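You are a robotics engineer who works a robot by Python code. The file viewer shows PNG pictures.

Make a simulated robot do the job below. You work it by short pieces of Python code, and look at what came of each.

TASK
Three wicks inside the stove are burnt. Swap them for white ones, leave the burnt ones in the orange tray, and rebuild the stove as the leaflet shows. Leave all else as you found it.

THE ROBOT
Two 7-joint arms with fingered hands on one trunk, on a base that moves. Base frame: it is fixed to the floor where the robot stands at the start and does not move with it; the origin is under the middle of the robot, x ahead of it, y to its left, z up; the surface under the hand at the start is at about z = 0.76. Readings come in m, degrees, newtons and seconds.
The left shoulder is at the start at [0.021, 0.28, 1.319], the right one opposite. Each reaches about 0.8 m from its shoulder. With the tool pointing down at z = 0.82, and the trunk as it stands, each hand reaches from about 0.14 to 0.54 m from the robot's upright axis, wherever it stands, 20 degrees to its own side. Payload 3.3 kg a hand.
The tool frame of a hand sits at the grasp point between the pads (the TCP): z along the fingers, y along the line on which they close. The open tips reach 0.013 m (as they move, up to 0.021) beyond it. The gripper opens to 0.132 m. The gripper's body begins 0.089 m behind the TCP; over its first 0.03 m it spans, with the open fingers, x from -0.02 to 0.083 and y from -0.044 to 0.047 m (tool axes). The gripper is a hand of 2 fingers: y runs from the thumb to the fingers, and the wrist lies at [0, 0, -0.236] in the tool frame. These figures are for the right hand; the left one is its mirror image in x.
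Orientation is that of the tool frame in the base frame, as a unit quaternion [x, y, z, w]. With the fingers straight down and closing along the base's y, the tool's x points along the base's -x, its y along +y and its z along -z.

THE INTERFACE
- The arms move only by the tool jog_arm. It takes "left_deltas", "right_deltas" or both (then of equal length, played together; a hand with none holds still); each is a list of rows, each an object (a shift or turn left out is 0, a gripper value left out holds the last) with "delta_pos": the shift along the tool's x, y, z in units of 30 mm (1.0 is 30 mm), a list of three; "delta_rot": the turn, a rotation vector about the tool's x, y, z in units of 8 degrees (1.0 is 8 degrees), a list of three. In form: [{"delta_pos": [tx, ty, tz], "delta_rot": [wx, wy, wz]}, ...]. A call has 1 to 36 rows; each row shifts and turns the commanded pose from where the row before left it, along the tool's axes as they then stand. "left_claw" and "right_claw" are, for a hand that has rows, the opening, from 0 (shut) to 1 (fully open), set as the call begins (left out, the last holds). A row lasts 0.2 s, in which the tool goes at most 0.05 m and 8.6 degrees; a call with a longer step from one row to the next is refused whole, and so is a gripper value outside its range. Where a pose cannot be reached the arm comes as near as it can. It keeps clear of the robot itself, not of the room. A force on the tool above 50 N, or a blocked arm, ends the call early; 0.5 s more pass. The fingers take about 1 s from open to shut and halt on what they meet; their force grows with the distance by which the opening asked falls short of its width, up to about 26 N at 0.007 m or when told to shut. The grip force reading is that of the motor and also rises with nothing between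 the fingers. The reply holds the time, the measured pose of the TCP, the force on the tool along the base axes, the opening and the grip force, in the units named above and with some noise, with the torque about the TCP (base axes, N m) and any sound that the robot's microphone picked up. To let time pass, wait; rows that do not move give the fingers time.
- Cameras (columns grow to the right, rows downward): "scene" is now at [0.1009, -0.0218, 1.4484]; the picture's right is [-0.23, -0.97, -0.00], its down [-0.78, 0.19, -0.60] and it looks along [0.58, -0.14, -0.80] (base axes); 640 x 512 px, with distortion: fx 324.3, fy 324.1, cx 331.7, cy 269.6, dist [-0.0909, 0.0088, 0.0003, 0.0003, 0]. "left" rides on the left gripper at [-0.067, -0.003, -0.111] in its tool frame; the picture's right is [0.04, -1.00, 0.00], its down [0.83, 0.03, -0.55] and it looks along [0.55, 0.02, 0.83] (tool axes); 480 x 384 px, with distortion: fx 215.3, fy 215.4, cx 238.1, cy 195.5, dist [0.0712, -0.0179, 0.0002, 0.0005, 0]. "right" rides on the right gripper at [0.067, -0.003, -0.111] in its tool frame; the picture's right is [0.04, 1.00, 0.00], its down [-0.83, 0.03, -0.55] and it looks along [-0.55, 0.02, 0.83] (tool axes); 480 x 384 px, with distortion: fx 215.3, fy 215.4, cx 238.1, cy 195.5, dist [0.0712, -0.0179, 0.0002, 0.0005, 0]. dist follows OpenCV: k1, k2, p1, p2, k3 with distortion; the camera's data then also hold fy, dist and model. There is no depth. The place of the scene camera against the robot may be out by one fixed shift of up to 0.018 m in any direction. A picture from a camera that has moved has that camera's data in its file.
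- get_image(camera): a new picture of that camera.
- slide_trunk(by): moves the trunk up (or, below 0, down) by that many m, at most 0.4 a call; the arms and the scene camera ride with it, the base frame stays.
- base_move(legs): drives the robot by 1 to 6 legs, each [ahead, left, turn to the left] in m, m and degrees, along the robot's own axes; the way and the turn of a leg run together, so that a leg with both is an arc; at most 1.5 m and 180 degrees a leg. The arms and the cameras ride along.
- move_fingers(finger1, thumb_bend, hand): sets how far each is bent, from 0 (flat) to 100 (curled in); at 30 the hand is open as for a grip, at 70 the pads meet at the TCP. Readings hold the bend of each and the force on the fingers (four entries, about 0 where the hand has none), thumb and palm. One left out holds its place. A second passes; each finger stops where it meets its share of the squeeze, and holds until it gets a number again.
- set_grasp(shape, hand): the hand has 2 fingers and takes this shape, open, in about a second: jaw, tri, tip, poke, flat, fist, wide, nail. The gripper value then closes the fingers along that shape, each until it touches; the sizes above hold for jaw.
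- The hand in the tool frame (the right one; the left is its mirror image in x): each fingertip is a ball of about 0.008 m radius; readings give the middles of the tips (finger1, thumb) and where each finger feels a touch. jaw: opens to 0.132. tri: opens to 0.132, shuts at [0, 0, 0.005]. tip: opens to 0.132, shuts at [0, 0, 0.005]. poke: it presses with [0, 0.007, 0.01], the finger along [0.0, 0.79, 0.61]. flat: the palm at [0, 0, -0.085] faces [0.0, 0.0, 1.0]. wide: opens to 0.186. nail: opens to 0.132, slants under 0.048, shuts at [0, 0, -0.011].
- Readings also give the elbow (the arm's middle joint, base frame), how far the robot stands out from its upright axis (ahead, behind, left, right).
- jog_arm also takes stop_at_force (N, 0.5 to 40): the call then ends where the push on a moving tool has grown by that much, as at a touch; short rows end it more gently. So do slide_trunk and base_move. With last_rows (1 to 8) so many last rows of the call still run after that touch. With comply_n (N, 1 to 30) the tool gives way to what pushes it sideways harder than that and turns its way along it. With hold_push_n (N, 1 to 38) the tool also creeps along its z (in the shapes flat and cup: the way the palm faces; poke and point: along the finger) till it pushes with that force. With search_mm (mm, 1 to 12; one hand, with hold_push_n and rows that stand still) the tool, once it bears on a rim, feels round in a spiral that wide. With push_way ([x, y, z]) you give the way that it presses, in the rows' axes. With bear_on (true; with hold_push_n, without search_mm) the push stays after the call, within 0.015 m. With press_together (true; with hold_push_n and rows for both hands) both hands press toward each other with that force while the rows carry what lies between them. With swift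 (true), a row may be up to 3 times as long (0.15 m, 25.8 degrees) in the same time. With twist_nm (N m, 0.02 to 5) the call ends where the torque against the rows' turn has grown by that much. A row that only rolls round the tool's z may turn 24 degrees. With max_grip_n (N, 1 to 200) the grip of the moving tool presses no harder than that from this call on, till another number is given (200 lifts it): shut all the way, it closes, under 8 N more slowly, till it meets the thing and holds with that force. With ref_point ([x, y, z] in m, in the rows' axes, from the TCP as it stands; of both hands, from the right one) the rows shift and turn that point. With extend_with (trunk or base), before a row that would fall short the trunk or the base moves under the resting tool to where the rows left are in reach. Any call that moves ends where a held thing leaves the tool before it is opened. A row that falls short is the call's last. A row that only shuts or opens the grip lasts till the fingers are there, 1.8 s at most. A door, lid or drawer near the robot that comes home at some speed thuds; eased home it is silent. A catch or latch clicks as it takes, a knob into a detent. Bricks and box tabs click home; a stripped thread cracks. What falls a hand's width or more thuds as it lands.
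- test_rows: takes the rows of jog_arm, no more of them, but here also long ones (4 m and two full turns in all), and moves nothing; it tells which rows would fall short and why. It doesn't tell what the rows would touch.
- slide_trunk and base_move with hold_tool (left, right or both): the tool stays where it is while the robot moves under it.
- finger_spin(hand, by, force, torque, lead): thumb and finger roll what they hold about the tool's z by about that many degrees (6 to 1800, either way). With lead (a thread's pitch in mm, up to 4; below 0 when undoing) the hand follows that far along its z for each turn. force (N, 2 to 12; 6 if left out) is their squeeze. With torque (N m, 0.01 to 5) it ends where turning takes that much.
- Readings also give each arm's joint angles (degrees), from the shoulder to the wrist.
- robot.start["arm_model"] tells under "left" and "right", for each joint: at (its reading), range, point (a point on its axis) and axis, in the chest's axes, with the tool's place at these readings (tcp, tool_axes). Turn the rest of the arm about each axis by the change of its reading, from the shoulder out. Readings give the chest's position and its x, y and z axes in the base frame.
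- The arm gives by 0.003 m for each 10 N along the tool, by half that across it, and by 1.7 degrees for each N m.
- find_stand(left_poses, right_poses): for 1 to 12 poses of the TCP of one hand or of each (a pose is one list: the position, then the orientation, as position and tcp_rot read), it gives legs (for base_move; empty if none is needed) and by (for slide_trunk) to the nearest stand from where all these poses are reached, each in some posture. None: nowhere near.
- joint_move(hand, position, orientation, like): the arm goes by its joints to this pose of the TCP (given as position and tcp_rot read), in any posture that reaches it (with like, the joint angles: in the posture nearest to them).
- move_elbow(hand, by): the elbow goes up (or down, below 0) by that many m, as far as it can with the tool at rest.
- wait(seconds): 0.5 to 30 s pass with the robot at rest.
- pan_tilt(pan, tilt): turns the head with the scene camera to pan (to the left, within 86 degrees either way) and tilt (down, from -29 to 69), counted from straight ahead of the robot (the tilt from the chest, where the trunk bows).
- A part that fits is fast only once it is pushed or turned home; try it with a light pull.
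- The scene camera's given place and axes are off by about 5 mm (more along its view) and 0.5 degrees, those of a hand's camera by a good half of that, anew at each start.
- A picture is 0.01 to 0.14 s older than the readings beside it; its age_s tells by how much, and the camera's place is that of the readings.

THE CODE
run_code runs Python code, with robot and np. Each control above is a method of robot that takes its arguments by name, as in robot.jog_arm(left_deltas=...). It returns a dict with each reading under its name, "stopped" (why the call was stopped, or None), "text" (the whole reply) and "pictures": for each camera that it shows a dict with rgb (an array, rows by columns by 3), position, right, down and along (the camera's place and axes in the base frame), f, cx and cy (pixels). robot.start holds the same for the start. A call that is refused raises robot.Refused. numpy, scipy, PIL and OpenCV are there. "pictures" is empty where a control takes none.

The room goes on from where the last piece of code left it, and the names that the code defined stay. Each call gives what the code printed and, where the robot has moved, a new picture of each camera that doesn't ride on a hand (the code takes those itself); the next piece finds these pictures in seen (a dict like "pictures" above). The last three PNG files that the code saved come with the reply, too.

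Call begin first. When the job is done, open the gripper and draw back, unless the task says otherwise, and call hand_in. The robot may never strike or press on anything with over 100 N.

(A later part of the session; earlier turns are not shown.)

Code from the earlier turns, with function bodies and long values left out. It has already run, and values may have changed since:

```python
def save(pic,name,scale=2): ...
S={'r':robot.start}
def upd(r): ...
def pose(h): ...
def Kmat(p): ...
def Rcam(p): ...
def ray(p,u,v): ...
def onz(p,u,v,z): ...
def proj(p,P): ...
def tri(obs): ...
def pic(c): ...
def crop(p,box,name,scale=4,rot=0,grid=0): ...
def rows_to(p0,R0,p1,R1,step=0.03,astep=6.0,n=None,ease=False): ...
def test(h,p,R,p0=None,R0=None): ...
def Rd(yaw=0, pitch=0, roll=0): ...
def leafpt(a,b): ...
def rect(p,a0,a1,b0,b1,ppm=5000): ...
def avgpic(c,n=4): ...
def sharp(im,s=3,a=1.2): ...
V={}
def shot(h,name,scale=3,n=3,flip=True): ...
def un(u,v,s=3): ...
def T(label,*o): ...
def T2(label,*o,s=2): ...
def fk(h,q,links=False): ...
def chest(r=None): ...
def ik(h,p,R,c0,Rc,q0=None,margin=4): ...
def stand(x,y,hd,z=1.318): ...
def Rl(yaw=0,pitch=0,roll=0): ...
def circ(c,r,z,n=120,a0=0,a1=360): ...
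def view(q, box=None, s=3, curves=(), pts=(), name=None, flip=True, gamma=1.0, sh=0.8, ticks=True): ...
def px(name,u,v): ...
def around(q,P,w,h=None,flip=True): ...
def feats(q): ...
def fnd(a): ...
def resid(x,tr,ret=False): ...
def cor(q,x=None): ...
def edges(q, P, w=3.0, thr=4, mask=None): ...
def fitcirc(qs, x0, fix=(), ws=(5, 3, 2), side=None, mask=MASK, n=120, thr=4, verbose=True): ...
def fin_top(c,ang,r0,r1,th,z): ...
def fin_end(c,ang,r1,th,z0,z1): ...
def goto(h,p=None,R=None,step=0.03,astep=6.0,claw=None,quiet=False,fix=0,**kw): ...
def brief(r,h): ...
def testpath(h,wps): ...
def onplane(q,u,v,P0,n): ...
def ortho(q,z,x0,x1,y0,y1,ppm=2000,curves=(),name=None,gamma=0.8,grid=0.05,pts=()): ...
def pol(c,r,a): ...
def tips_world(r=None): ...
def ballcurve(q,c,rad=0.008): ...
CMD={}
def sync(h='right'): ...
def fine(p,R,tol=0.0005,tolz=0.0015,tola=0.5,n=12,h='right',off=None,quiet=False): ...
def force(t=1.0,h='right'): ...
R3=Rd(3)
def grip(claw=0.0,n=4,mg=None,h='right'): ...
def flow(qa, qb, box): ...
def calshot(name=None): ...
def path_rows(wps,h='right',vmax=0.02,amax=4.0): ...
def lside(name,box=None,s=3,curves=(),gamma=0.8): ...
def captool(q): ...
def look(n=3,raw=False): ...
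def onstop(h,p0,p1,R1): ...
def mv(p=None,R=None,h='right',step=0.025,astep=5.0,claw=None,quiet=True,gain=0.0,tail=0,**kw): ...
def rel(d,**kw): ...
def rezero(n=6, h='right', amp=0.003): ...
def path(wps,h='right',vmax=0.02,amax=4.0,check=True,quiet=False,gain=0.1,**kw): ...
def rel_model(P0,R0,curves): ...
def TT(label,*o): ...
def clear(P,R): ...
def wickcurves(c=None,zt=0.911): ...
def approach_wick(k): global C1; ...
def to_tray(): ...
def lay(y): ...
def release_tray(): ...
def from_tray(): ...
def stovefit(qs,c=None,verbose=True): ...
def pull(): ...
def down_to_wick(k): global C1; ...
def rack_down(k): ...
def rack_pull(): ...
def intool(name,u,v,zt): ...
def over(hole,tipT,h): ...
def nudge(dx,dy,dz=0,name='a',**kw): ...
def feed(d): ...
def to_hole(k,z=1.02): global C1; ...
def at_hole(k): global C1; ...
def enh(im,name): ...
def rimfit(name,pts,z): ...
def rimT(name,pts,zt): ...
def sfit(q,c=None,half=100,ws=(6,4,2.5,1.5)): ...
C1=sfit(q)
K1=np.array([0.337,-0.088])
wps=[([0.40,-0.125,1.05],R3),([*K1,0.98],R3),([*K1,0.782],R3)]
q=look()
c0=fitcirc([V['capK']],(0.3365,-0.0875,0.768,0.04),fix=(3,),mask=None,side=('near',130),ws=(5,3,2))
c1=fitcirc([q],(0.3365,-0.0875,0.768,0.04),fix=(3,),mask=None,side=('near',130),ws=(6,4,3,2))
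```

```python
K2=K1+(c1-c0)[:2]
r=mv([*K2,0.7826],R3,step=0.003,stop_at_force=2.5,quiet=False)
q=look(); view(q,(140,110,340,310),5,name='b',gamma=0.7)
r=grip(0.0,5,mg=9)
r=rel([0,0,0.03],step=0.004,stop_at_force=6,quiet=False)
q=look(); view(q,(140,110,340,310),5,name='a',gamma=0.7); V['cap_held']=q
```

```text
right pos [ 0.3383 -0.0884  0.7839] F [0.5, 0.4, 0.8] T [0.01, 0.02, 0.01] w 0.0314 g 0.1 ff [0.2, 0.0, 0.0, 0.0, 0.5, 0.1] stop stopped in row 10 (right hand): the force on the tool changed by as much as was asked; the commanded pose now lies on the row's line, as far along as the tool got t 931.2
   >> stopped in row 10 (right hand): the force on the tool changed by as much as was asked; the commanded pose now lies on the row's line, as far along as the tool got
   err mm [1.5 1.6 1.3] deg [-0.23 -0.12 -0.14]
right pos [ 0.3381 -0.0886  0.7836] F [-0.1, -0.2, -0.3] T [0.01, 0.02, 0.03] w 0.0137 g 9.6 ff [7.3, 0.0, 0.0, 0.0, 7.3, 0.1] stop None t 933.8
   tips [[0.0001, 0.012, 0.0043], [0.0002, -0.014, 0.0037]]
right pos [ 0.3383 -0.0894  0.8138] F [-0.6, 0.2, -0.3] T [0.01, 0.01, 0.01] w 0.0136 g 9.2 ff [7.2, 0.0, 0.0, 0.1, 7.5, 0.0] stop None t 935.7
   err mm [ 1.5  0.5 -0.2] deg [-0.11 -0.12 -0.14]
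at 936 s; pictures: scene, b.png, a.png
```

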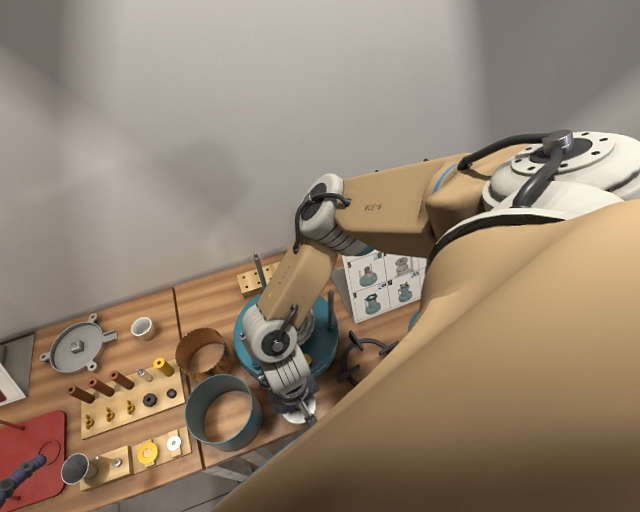

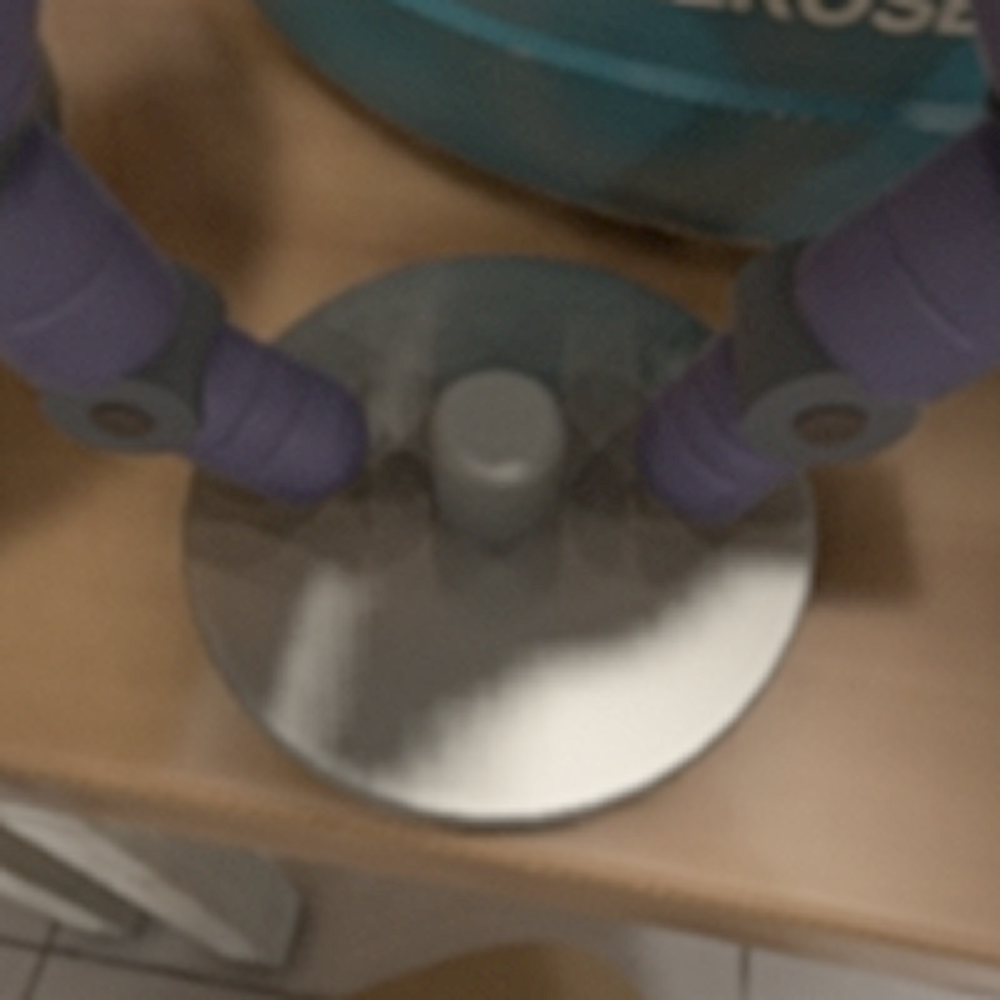

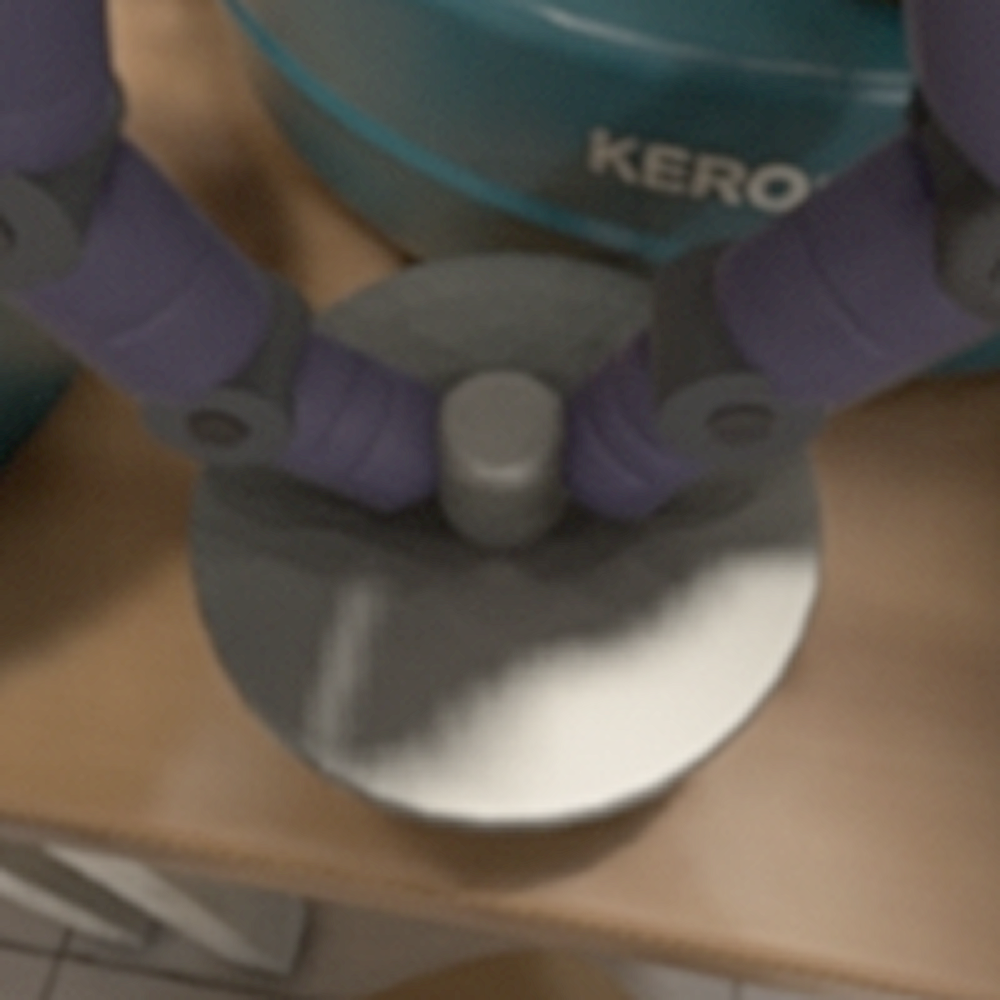

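```python
r=path([([*K2,0.98],R3),([0.40,-0.125,1.05],R3),([*C1,1.05],R3)],vmax=0.018,gain=0)
cref=sfit(V['cap_grip'],(0.511,-0.137)); off=V['cap_grip']['tcp'][0][:2]-cref; print('ref offset',off)
fitcirc([V['cap_grip']],(*cref,0.8706,0.0741),fix=(3,),side=('near',100),mask=None,ws=(4,2.5,1.5),thr=8)
C1=np.array([0.509,-0.1375])
r=mv([*(C1+off),1.0],R3,step=0.005,stop_at_force=2.5,quiet=False)
q=look(); C1=sfit(q)
r=mv([*(C1+off),0.989],R3,step=0.002,stop_at_force=2.5,quiet=False)
q=look(); C1=sfit(q); print(CMD['right'][0][:2]-C1)
view(q,(140,110,340,310),5,name='a',gamma=0.7)
ql=lside('b'); view(ql,around(ql,np.array([[*C1,0.95]]),100,90),10,name='b',gamma=0.8)
```

```text
right pos [ 0.5093 -0.1376  1.0503] F [-0.3, 0.0, -0.8] T [-0.02, -0.05, -0.03] w 0.0127 g 8.7 ff [6.9, 0.0, 0.1, 0.0, 7.0, 0.0] stop None t 941.5
   err mm [ 1.4 -0.1  0.3] deg [-0.11 -0.   -0.14]
circle [ 0.5098 -0.1357  0.8706  0.0741] n 118 med 0.24
ref offset [ 0.0007 -0.0006]
circle [ 0.5099 -0.1357  0.8718  0.0741] n 117 med 0.09
right pos [ 0.5123 -0.1371  1.0008] F [-0.1, 0.4, -0.4] T [-0.03, -0.01, -0.02] w 0.0127 g 9.2 ff [7.1, 0.1, 0.1, 0.0, 7.1, 0.1] stop None t 944.0
   err mm [2.6 1.  0.8] deg [-0.11 -0.   -0.14]
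circle [ 0.5075 -0.1367  0.8706  0.0741] n 118 med 0.08
right pos [ 0.5098 -0.1379  0.9892] F [0.2, 0.5, -0.9] T [0.01, -0.03, 0.0] w 0.0127 g 9.4 ff [7.2, 0.0, 0.0, 0.0, 7.1, 0.0] stop None t 946.0
   err mm [ 1.6 -0.6  0.2] deg [-0.11 -0.12 -0.14]
circle [ 0.5075 -0.1365  0.8706  0.0741] n 118 med 0.1
[ 0.0008 -0.0007]
at 947 s; pictures: scene, a.png, b.png
```

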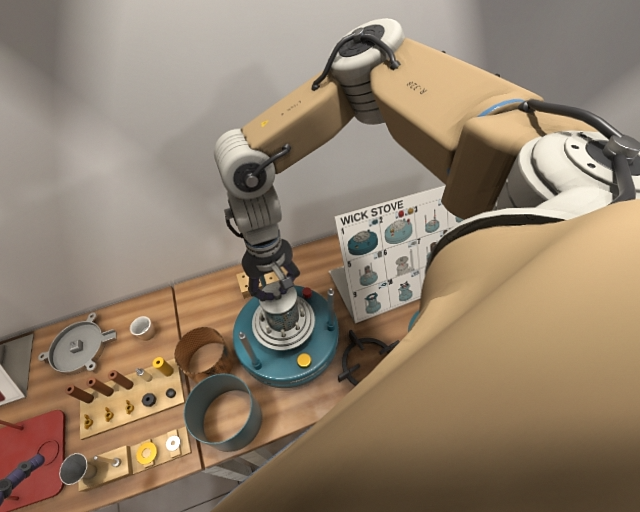

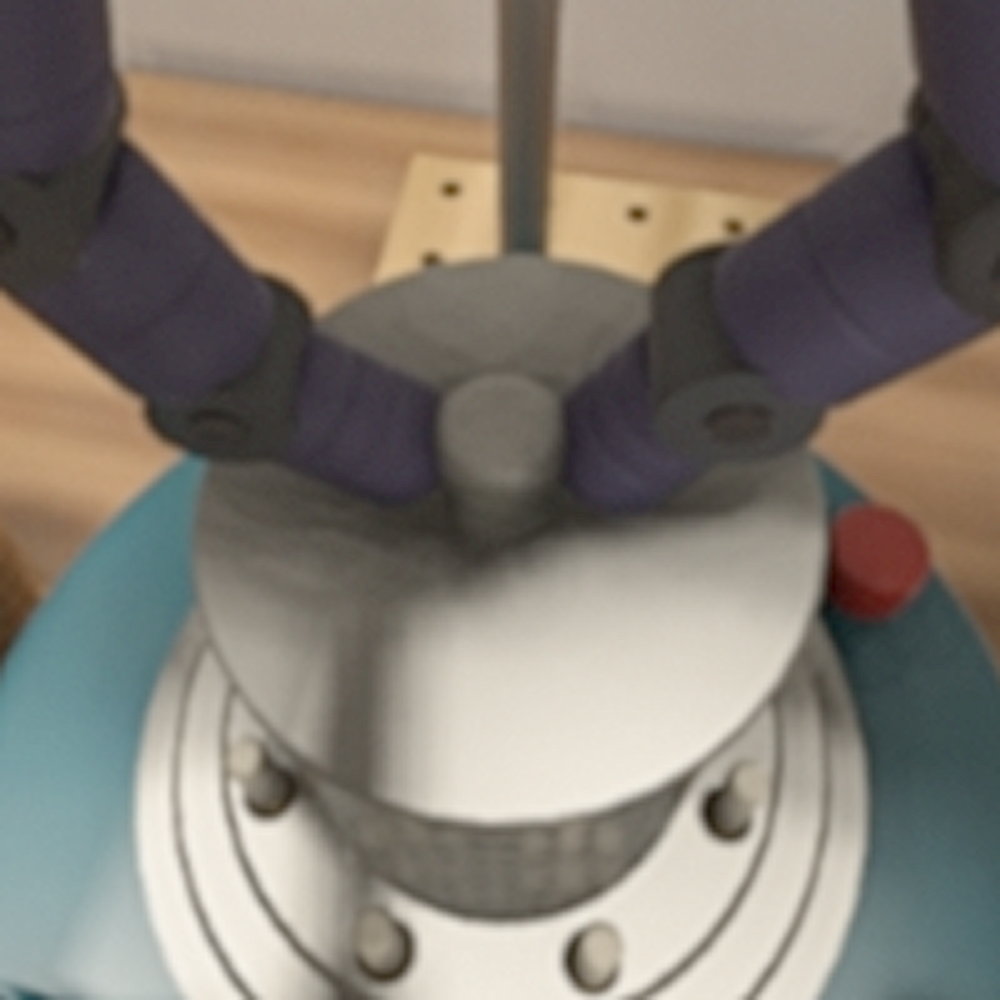

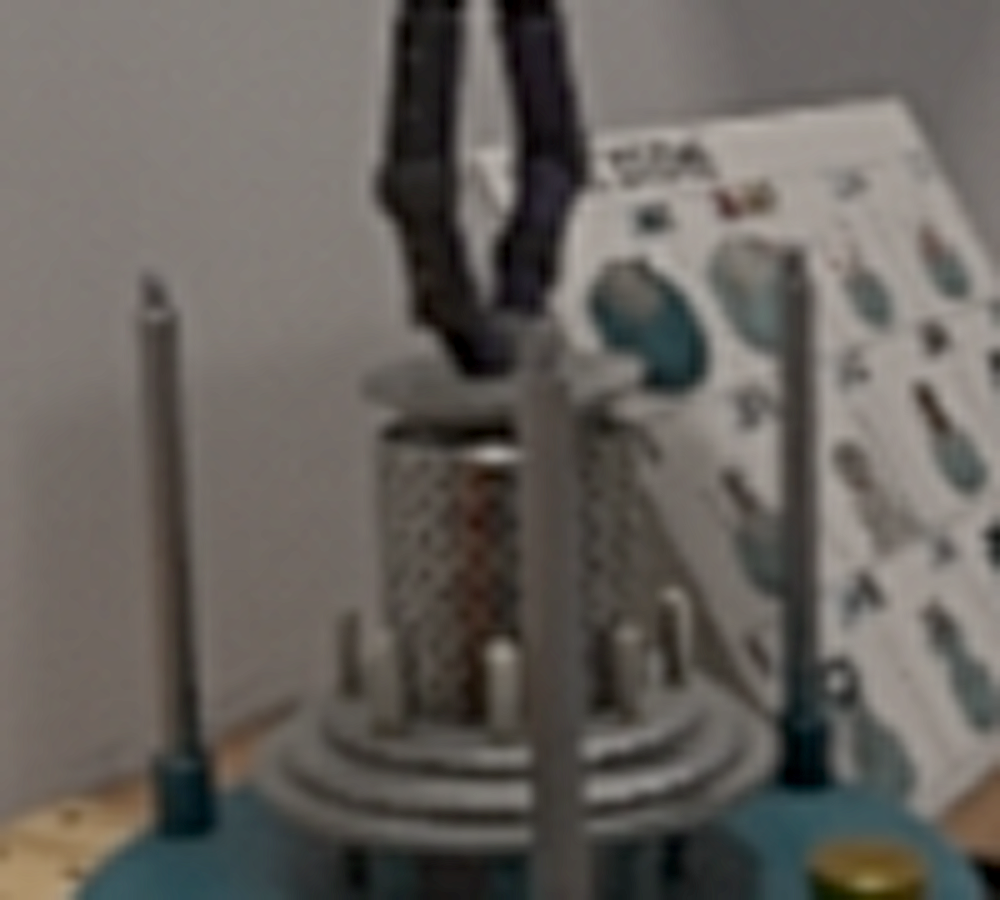

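```python
P=CMD['right'][0]
r=mv([P[0]+0.0002,P[1]+0.0005,0.988],R3,step=0.002)
P=CMD['right'][0]
r=mv([P[0],P[1],0.974],R3,step=0.0008,stop_at_force=2.0,quiet=False)
print(force(0.6),CMD['right'][0])
q=look(); view(q,(140,110,340,310),5,name='a',gamma=0.7); c=sfit(q); fitcirc([q],(*c,0.8706,0.0741),fix=(3,),side=('near',100),mask=None,ws=(4,2.5,1.5),thr=8)
ql=lside('b'); view(ql,around(ql,np.array([[*C1,0.95]]),100,90),10,name='b',gamma=0.8)
```

```text
right pos [ 0.5109 -0.1377  0.9771] F [0.1, 0.1, 0.1] T [0.04, 0.04, -0.02] w 0.0129 g 8.9 ff [7.7, 0.0, 0.0, 0.1, 7.8, 0.0] stop stopped in row 17 (right hand): the force on the tool changed by as much as was asked; the commanded pose now lies on the row's line, as far along as the tool got t 951.0
   >> stopped in row 17 (right hand): the force on the tool changed by as much as was asked; the commanded pose now lies on the row's line, as far along as the tool got
   err mm [ 2.5 -0.9  3.1] deg [-0.11 -0.   -0.14]
(array([1. , 0. , 0.2]), array([ 0.03, -0.01,  0.01])) [ 0.5084 -0.1368  0.9771]
circle [ 0.5075 -0.1365  0.8706  0.0741] n 117 med 0.1
circle [ 0.5075 -0.1365  0.8708  0.0741] n 117 med 0.1
at 952 s; pictures: scene, a.png, b.png
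```

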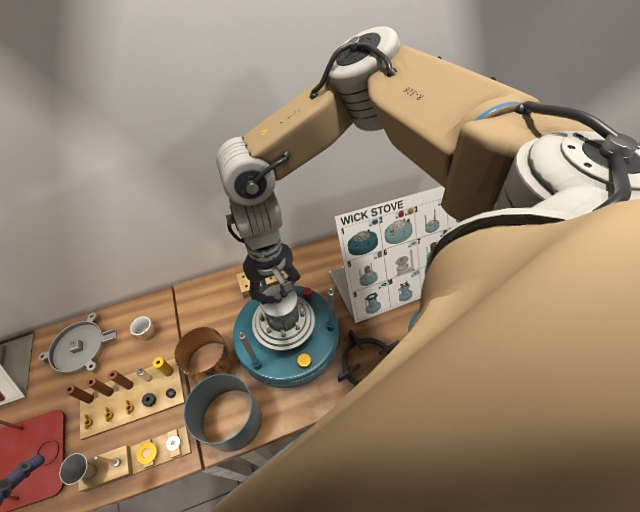

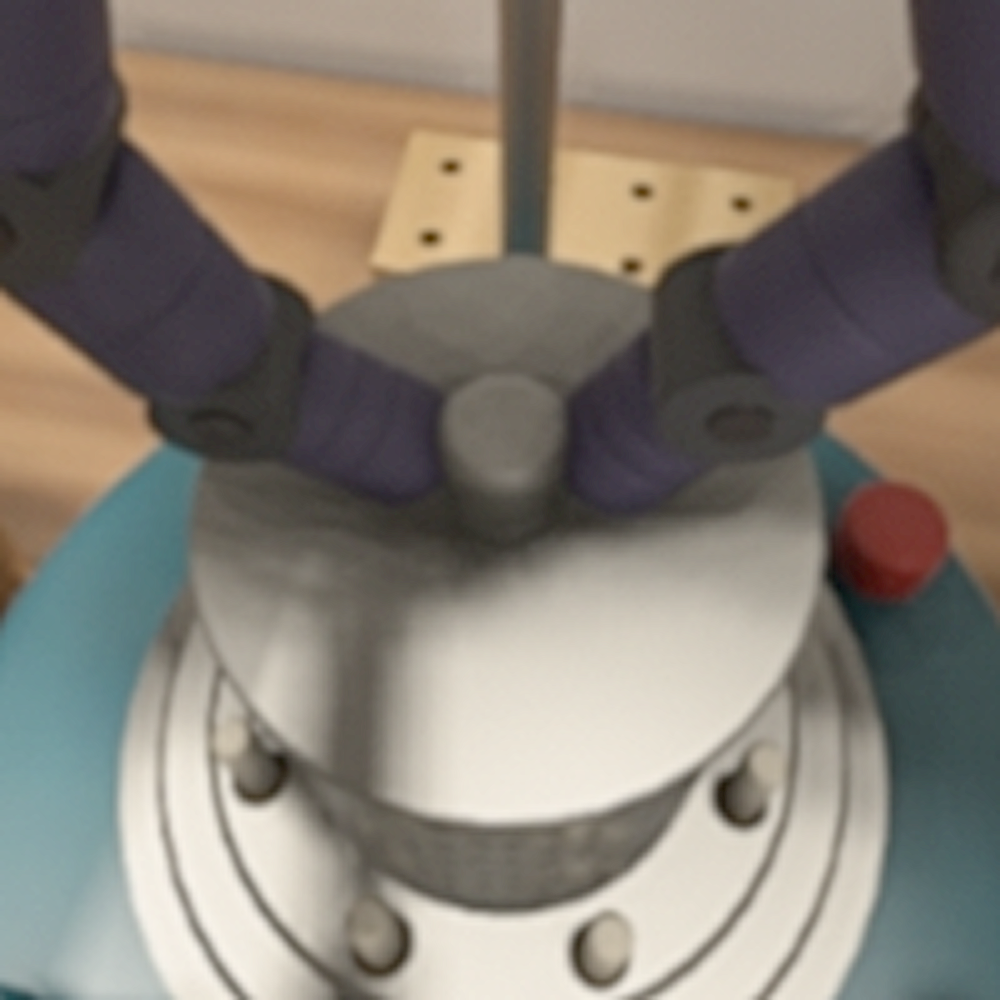

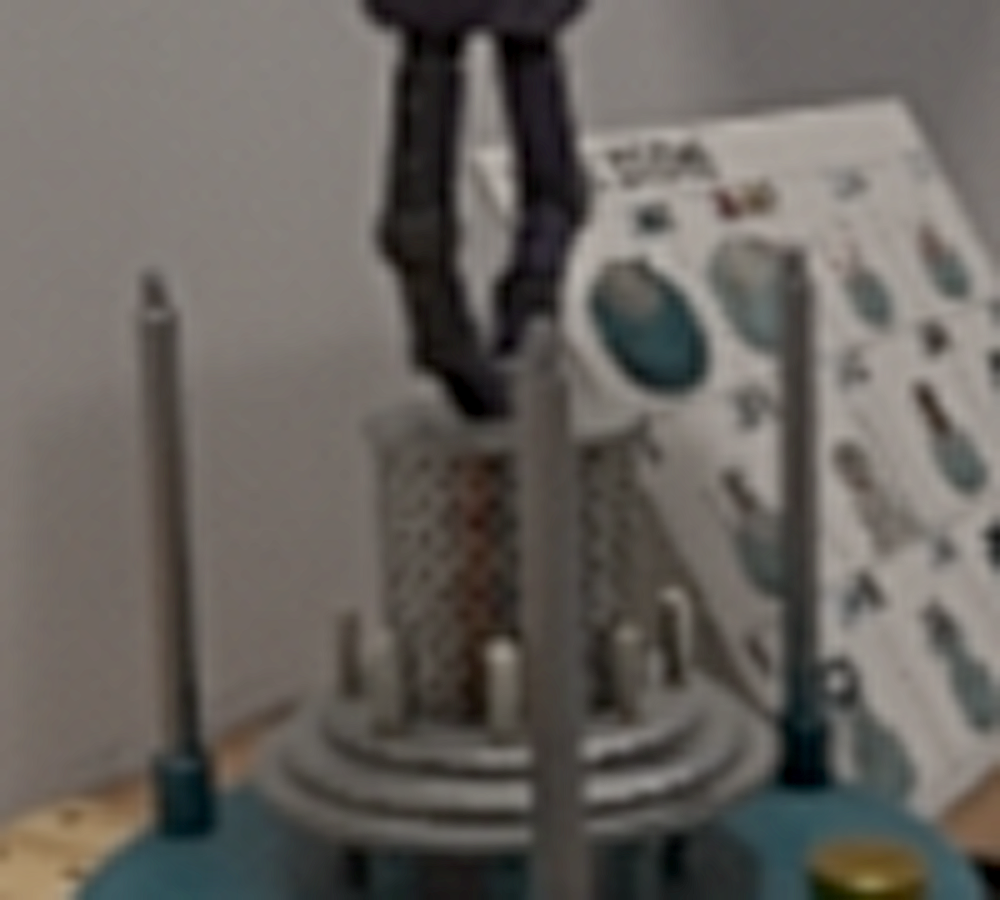

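```python
r=grip(0.24,5)
r=mv([*C1,1.05],R3,step=0.008,quiet=False)
r=grip(1.0,5)
q=look(); C1=sfit(q); cc=fitcirc([q],(*C1,0.9635,0.04),fix=(3,),mask=None,ws=(4,3,2)); view(q,(140,150,340,340),5,[circ(C1,0.04,0.9635)],name='a',gamma=0.7); V['cap_done']=q
A2=np.array([0.5422,0.0656])
testpath('right',[([*C1,1.125],R3),([*A2,1.125],R3),([*A2,0.85],R3)])
view(V['brownA'],(90,60,390,340),3,name='b',gamma=0.7); print(V['brownA']['tcp'][0])
view(V['brown_grip'],(90,60,390,340),3,name='c',gamma=0.7); print(V['brown_grip']['tcp'][0])
```

```text
right pos [ 0.5108 -0.1378  0.9774] F [-0.6, 0.2, 1.6] T [0.06, 0.02, -0.01] w 0.032 g 0.2 ff [1.4, 0.1, 0.0, 0.1, 0.1, 0.0] stop None t 953.9
   tips [[0.0003, 0.0233, 0.005], [-0.0008, -0.024, 0.0044]]
right pos [ 0.5107 -0.1368  1.0514] F [-0.7, -0.1, -0.2] T [0.03, -0.03, -0.01] w 0.0317 g 0.0 ff [0.0, 0.0, 0.1, 0.0, 0.0, 0.0] stop None t 956.1
   err mm [ 3.2 -0.3  1.4] deg [ 0.   -0.11 -0.25]
right pos [ 0.5095 -0.1362  1.05  ] F [1.2, 0.0, 0.9] T [0.0, 0.03, -0.02] w 0.1309 g 0.0 ff [0.1, 0.0, 0.0, 0.0, 0.0, 0.0] stop None t 958.1
   tips [[-0.0001, 0.0742, 0.0051], [0.0002, -0.0737, 0.0042]]
circle [ 0.5072 -0.1365  0.8706  0.0741] n 117 med 0.09
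circle [ 0.5067 -0.1371  0.9623  0.04  ] n 118 med 0.19
right hand would fall short: row 9 (row 9: joint 3 at its end (1 is at the shoulder); short by 0.092 m and 0.0 degrees; the last pose is in reach with the trunk moved by -0.15 m; with extend_with the robot looks for a place from which the rows are in reach)
right fingertips at the last pose, as now bent (base frame): [[0.537, 0.139, 0.845], [0.545, -0.009, 0.846]]
[0.5406 0.0673 0.9195]
[ 0.5106 -0.1364  0.9658]
at 959 s; pictures: scene, a.png, b.png, c.png
```

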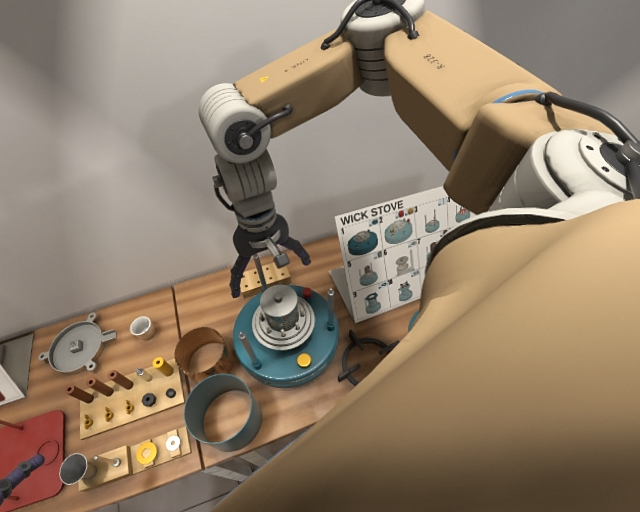

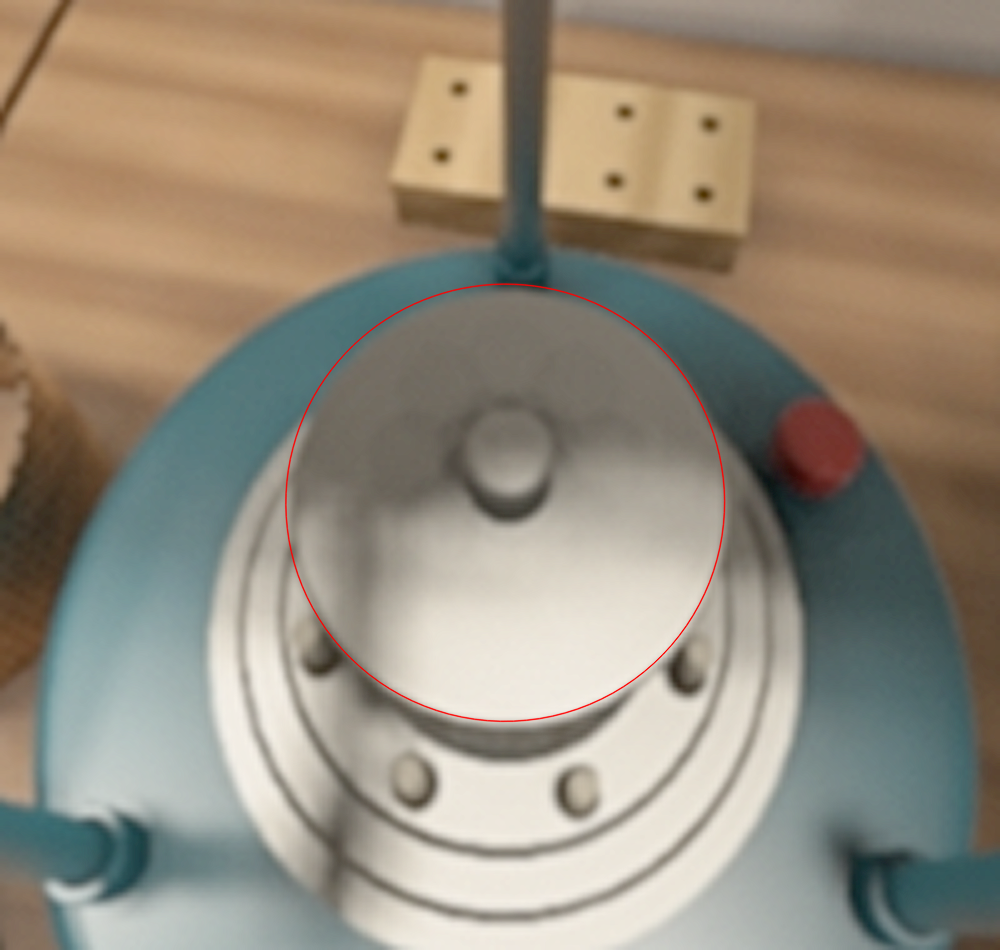

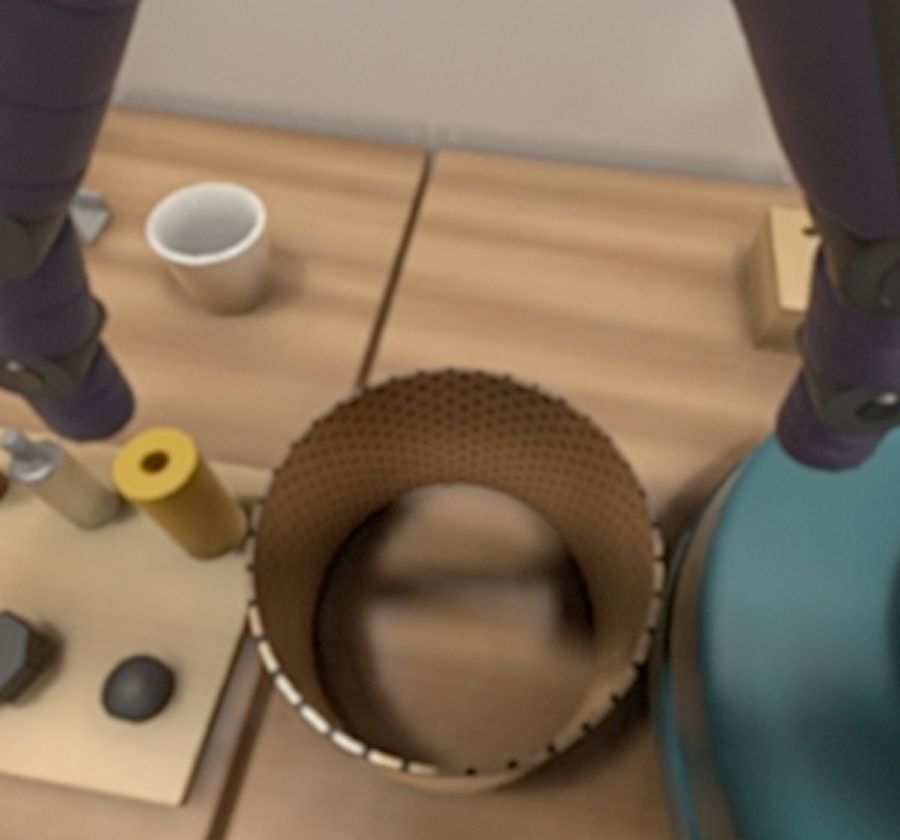

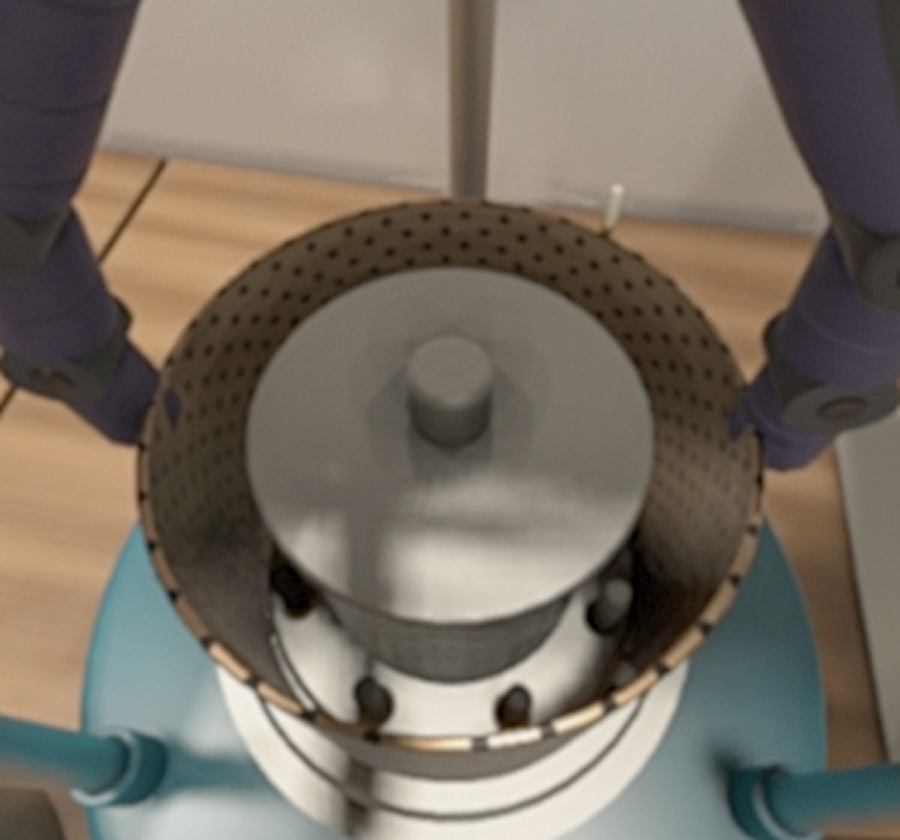

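```python
A2=np.array([0.5406,0.0673])
r=path([([*C1,1.08],R3),([*A2,1.06],R3)],gain=0)
keep=CMD['right']
dz=1.28-S['r']['chest position'][2]
r=upd(robot.slide_trunk(by=dz,hold_tool='both')); sync(); sync('left'); print(r['stopped'],r['chest position'],CMD['right'][0]-keep[0])
testpath('right',[([*A2,0.85],R3)])
r=path([([*A2,0.9195],R3)],vmax=0.015,gain=0,stop_at_force=6) 
def armclear():
    P,R=pose('right'); w=P+R.apply([0,0,-0.236]); e=np.array(S['r']['right_elbow']); seg=w+np.linspace(0,1,50)[:,None]*(e-w)
    return {n:round(float(np.linalg.norm(seg-np.array([*pol(C1,0.1115,a),1.005]),axis=1).min()),3) for n,a in (('B',3),('L',123),('R',-117))}
print(armclear())
q=look(); view(q,(90,60,390,340),3,name='a',gamma=0.7)
c0=fitcirc([V['brownA']],(0.5407,0.0672,0.852,0.0565),fix=(3,),mask=None,ws=(4,3,2))
c1=fitcirc([q],(0.5407,0.0672,0.852,0.0565),fix=(3,),mask=None,ws=(6,4,3,2))
```

```text
right pos [0.5448 0.0672 1.0593] F [-0.3, -0.3, 0.4] T [0.0, 0.04, -0.04] w 0.1309 g 0.1 ff [0.1, 0.0, 0.0, 0.0, 0.1, 0.0] stop None t 962.6
   err mm [ 4.2 -0.1 -0.7] deg [-0.23 -0.12 -0.02]
None [0.0616, -0.0221, 1.2789] [ 0.0033 -0.0018  0.002 ]
every row is in reach
right fingertips at the last pose, as now bent (base frame): [[0.535, 0.143, 0.843], [0.544, -0.004, 0.844]]
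right pos [0.5391 0.0688 0.9177] F [1.2, 0.0, -0.2] T [0.0, 0.03, -0.01] w 0.1309 g 0.1 ff [0.0, 0.0, 0.0, 0.0, 0.0, 0.0] stop None t 971.5
   err mm [-1.5  1.5 -1.8] deg [-0.01  0.46  0.44]
{'B': 0.26, 'L': 0.205, 'R': 0.304}
circle [0.5406 0.0672 0.8511 0.0565] n 106 med 0.37
circle [0.5422 0.0642 0.8532 0.0565] n 106 med 0.36
at 972 s; pictures: scene, a.png
```

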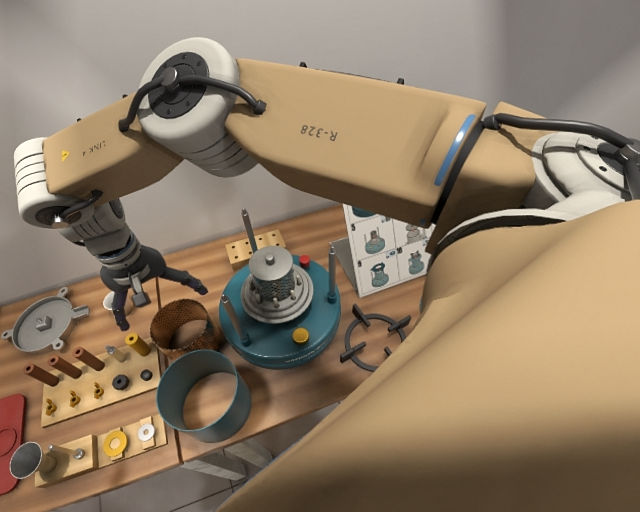

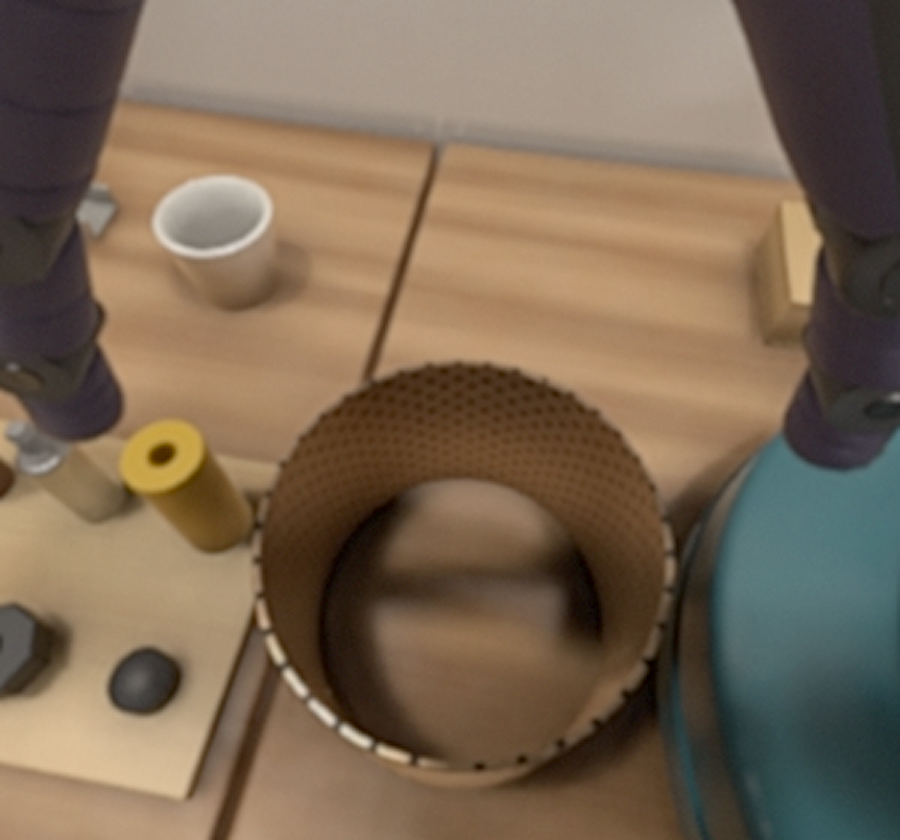

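```python
b=onz(*px('a',218,525),0.772); print('yellow foot',b)
for z in (0.81,0.82,0.83,0.84,0.85): print(z,onz(*px('a',162,455),z))
A3=c1[:2]
r=mv([*A3,0.885],R3,step=0.006,claw=0.96,stop_at_force=3,quiet=False)
q=look(); c1=fitcirc([q],(*A3,0.852,0.0565),fix=(3,),mask=None,ws=(6,4,3,2))
view(q,(90,60,390,340),3,name='a',gamma=0.7)
cb=fitcirc([V['brown_grip']],(0.5106,-0.1364,0.968,0.0565),fix=(3,),mask=None,ws=(4,3,2)); print(V['brown_grip']['tcp'][0]-cb[:3])
```

```text
yellow foot [0.5646 0.1667 0.772 ]
0.81 [0.5761 0.1796 0.81  ]
0.82 [0.5714 0.1742 0.82  ]
0.83 [0.5668 0.1687 0.83  ]
0.84 [0.5621 0.1633 0.84  ]
0.85 [0.5575 0.1578 0.85  ]
right pos [0.5411 0.0678 0.8843] F [0.9, -0.2, 0.1] T [0.01, 0.01, 0.01] w 0.1271 g 0.1 ff [0.0, 0.0, 0.0, 0.0, 0.0, 0.1] stop None t 974.6
   err mm [-1.1  3.6 -0.7] deg [-0.01  0.46  0.44]
circle [0.5414 0.0636 0.8538 0.0565] n 105 med 0.42
circle [ 0.5104 -0.136   0.9685  0.0565] n 108 med 0.36
[ 0.0002 -0.0004 -0.0027]
at 975 s; pictures: scene, a.png
```

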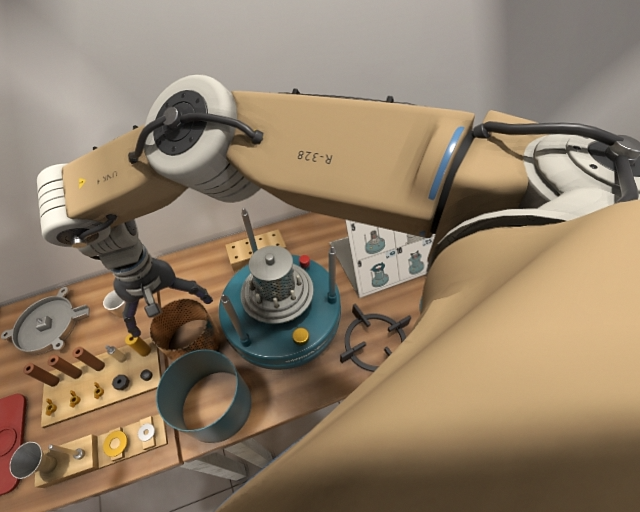

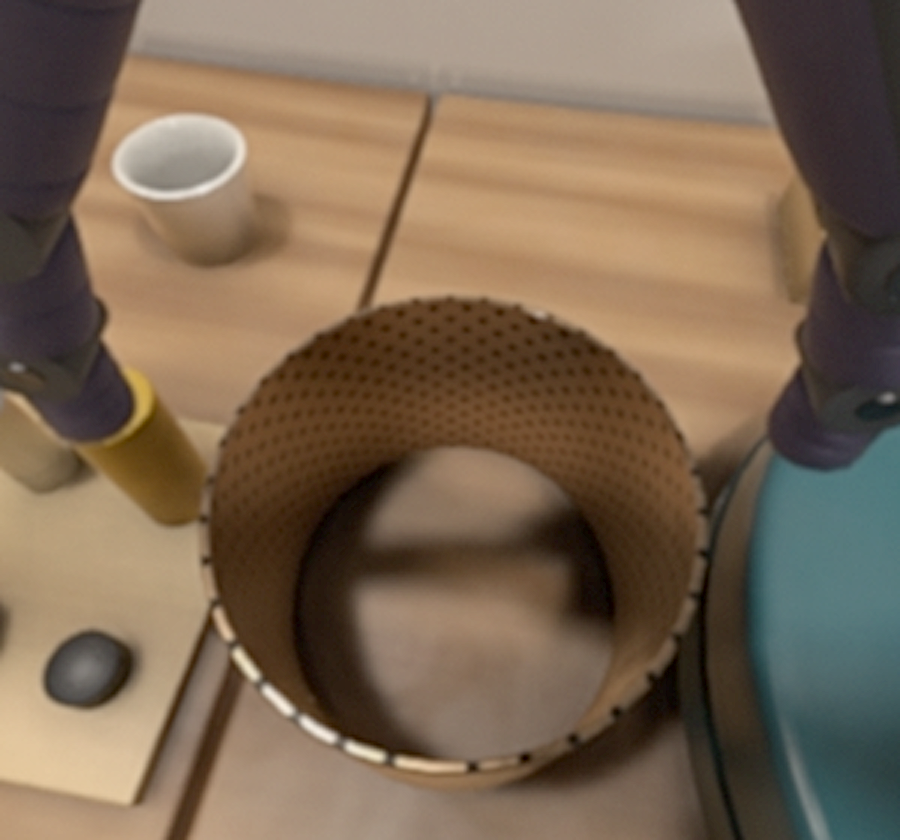

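```python
A3=c1[:2]+np.array([0.0,-0.0003])
r=mv([*A3,0.8500],R3,step=0.004,stop_at_force=2.5,quiet=False)
q=look(); c1=fitcirc([q],(*A3,0.8535,0.0565),fix=(3,),mask=None,ws=(4,3,2)); print(CMD['right'][0]-c1[:3])
view(q,(90,60,390,340),3,name='b',gamma=0.7)
if not r['bad'] and np.linalg.norm(CMD['right'][0][:2]-c1[:2])<0.002:
    r=grip(0.0,6,mg=13)
    r=rel([0,0,0.03],step=0.004,stop_at_force=6,quiet=False)
    q=look(); view(q,(90,60,390,340),3,name='a',gamma=0.7); V['brown_held']=q
```

```text
right pos [0.5394 0.0672 0.8485] F [-0.3, 0.3, 0.8] T [-0.01, 0.0, 0.03] w 0.1271 g 0.1 ff [0.0, 0.0, 0.1, 0.1, 0.0, 0.0] stop None t 977.3
   err mm [-2.   3.9 -1.5] deg [-0.13  0.57  0.44]
circle [0.5418 0.0636 0.8537 0.0565] n 114 med 0.68
[-0.0004 -0.0002 -0.0037]
right pos [0.5399 0.067  0.8489] F [-1.2, -0.9, -0.1] T [0.0, 0.02, -0.05] w 0.1121 g 13.1 ff [12.1, 0.0, 0.0, 0.1, 12.7, 0.0] stop None t 979.5
   tips [[-0.0004, 0.0617, 0.006], [-0.0001, -0.063, 0.0052]]
right pos [0.541  0.0649 0.8796] F [-1.0, 0.4, -1.1] T [-0.03, -0.02, 0.02] w 0.1121 g 13.4 ff [12.6, 0.0, 0.0, 0.0, 12.6, 0.0] stop None t 981.5
   err mm [-0.4  1.6 -0.4] deg [-0.12  0.34  0.21]
at 982 s; pictures: scene, b.png, a.png
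```

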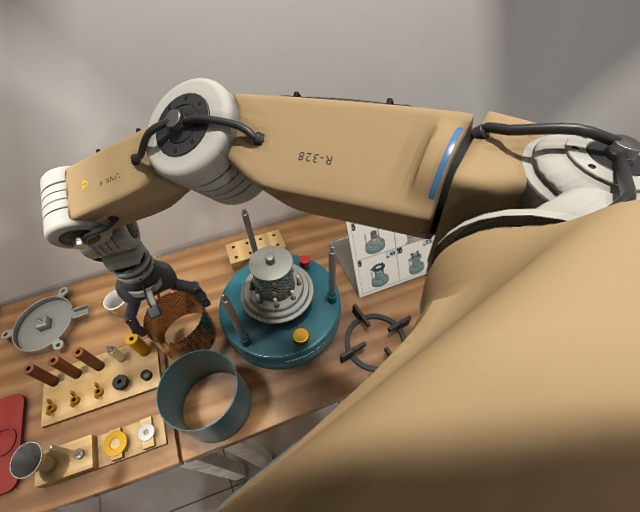

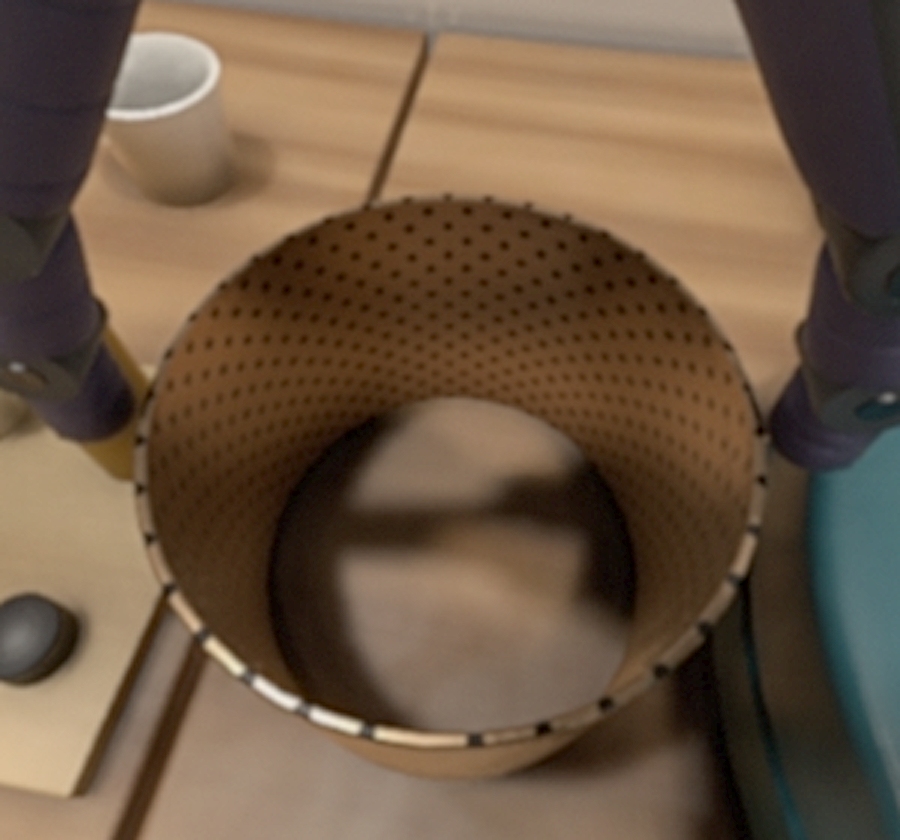

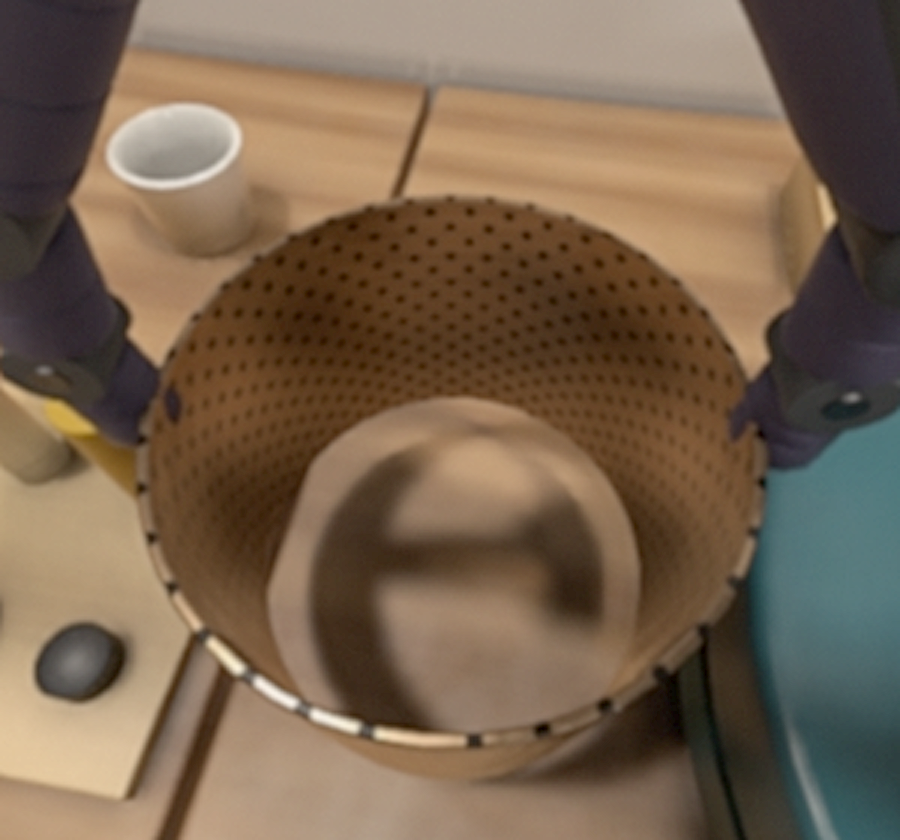

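```python
r=path([([*A3,1.03],R3)],vmax=0.015,gain=0)
keep=CMD['right']
r=upd(robot.slide_trunk(by=1.41-S['r']['chest position'][2],hold_tool='both')); sync(); sync('left'); print(r['stopped'],r['chest position'],CMD['right'][0]-keep[0])
r=path([([*A3,1.125],R3),([0.53,-0.05,1.125],R3),([*C1,1.125],R3)],vmax=0.015,gain=0)
q=look(); view(q,(90,60,390,340),3,name='a',gamma=0.7)
ql=lside('b'); view(ql,around(ql,np.array([[*C1,1.0]]),150,140),7,name='b',gamma=0.8)
```

```text
right pos [0.5399 0.0664 1.0298] F [0.1, -0.7, -1.6] T [0.03, -0.01, -0.01] w 0.1121 g 13.4 ff [12.5, 0.0, 0.1, 0.1, 12.5, 0.1] stop None t 985.1
   err mm [-1.5  3.1 -0.2] deg [-0.12  0.34  0.21]
None [0.0598, -0.0226, 1.4085] [-0.0003  0.0015 -0.002 ]
right pos [ 0.5057 -0.1366  1.1255] F [0.3, 0.2, -1.0] T [0.02, -0.05, 0.01] w 0.112 g 13.2 ff [12.4, 0.0, 0.0, 0.0, 12.5, 0.1] stop None t 993.5
   err mm [-1.5 -0.1  0.5] deg [-0.23 -0.12 -0.02]
at 994 s; pictures: scene, a.png, b.png
```

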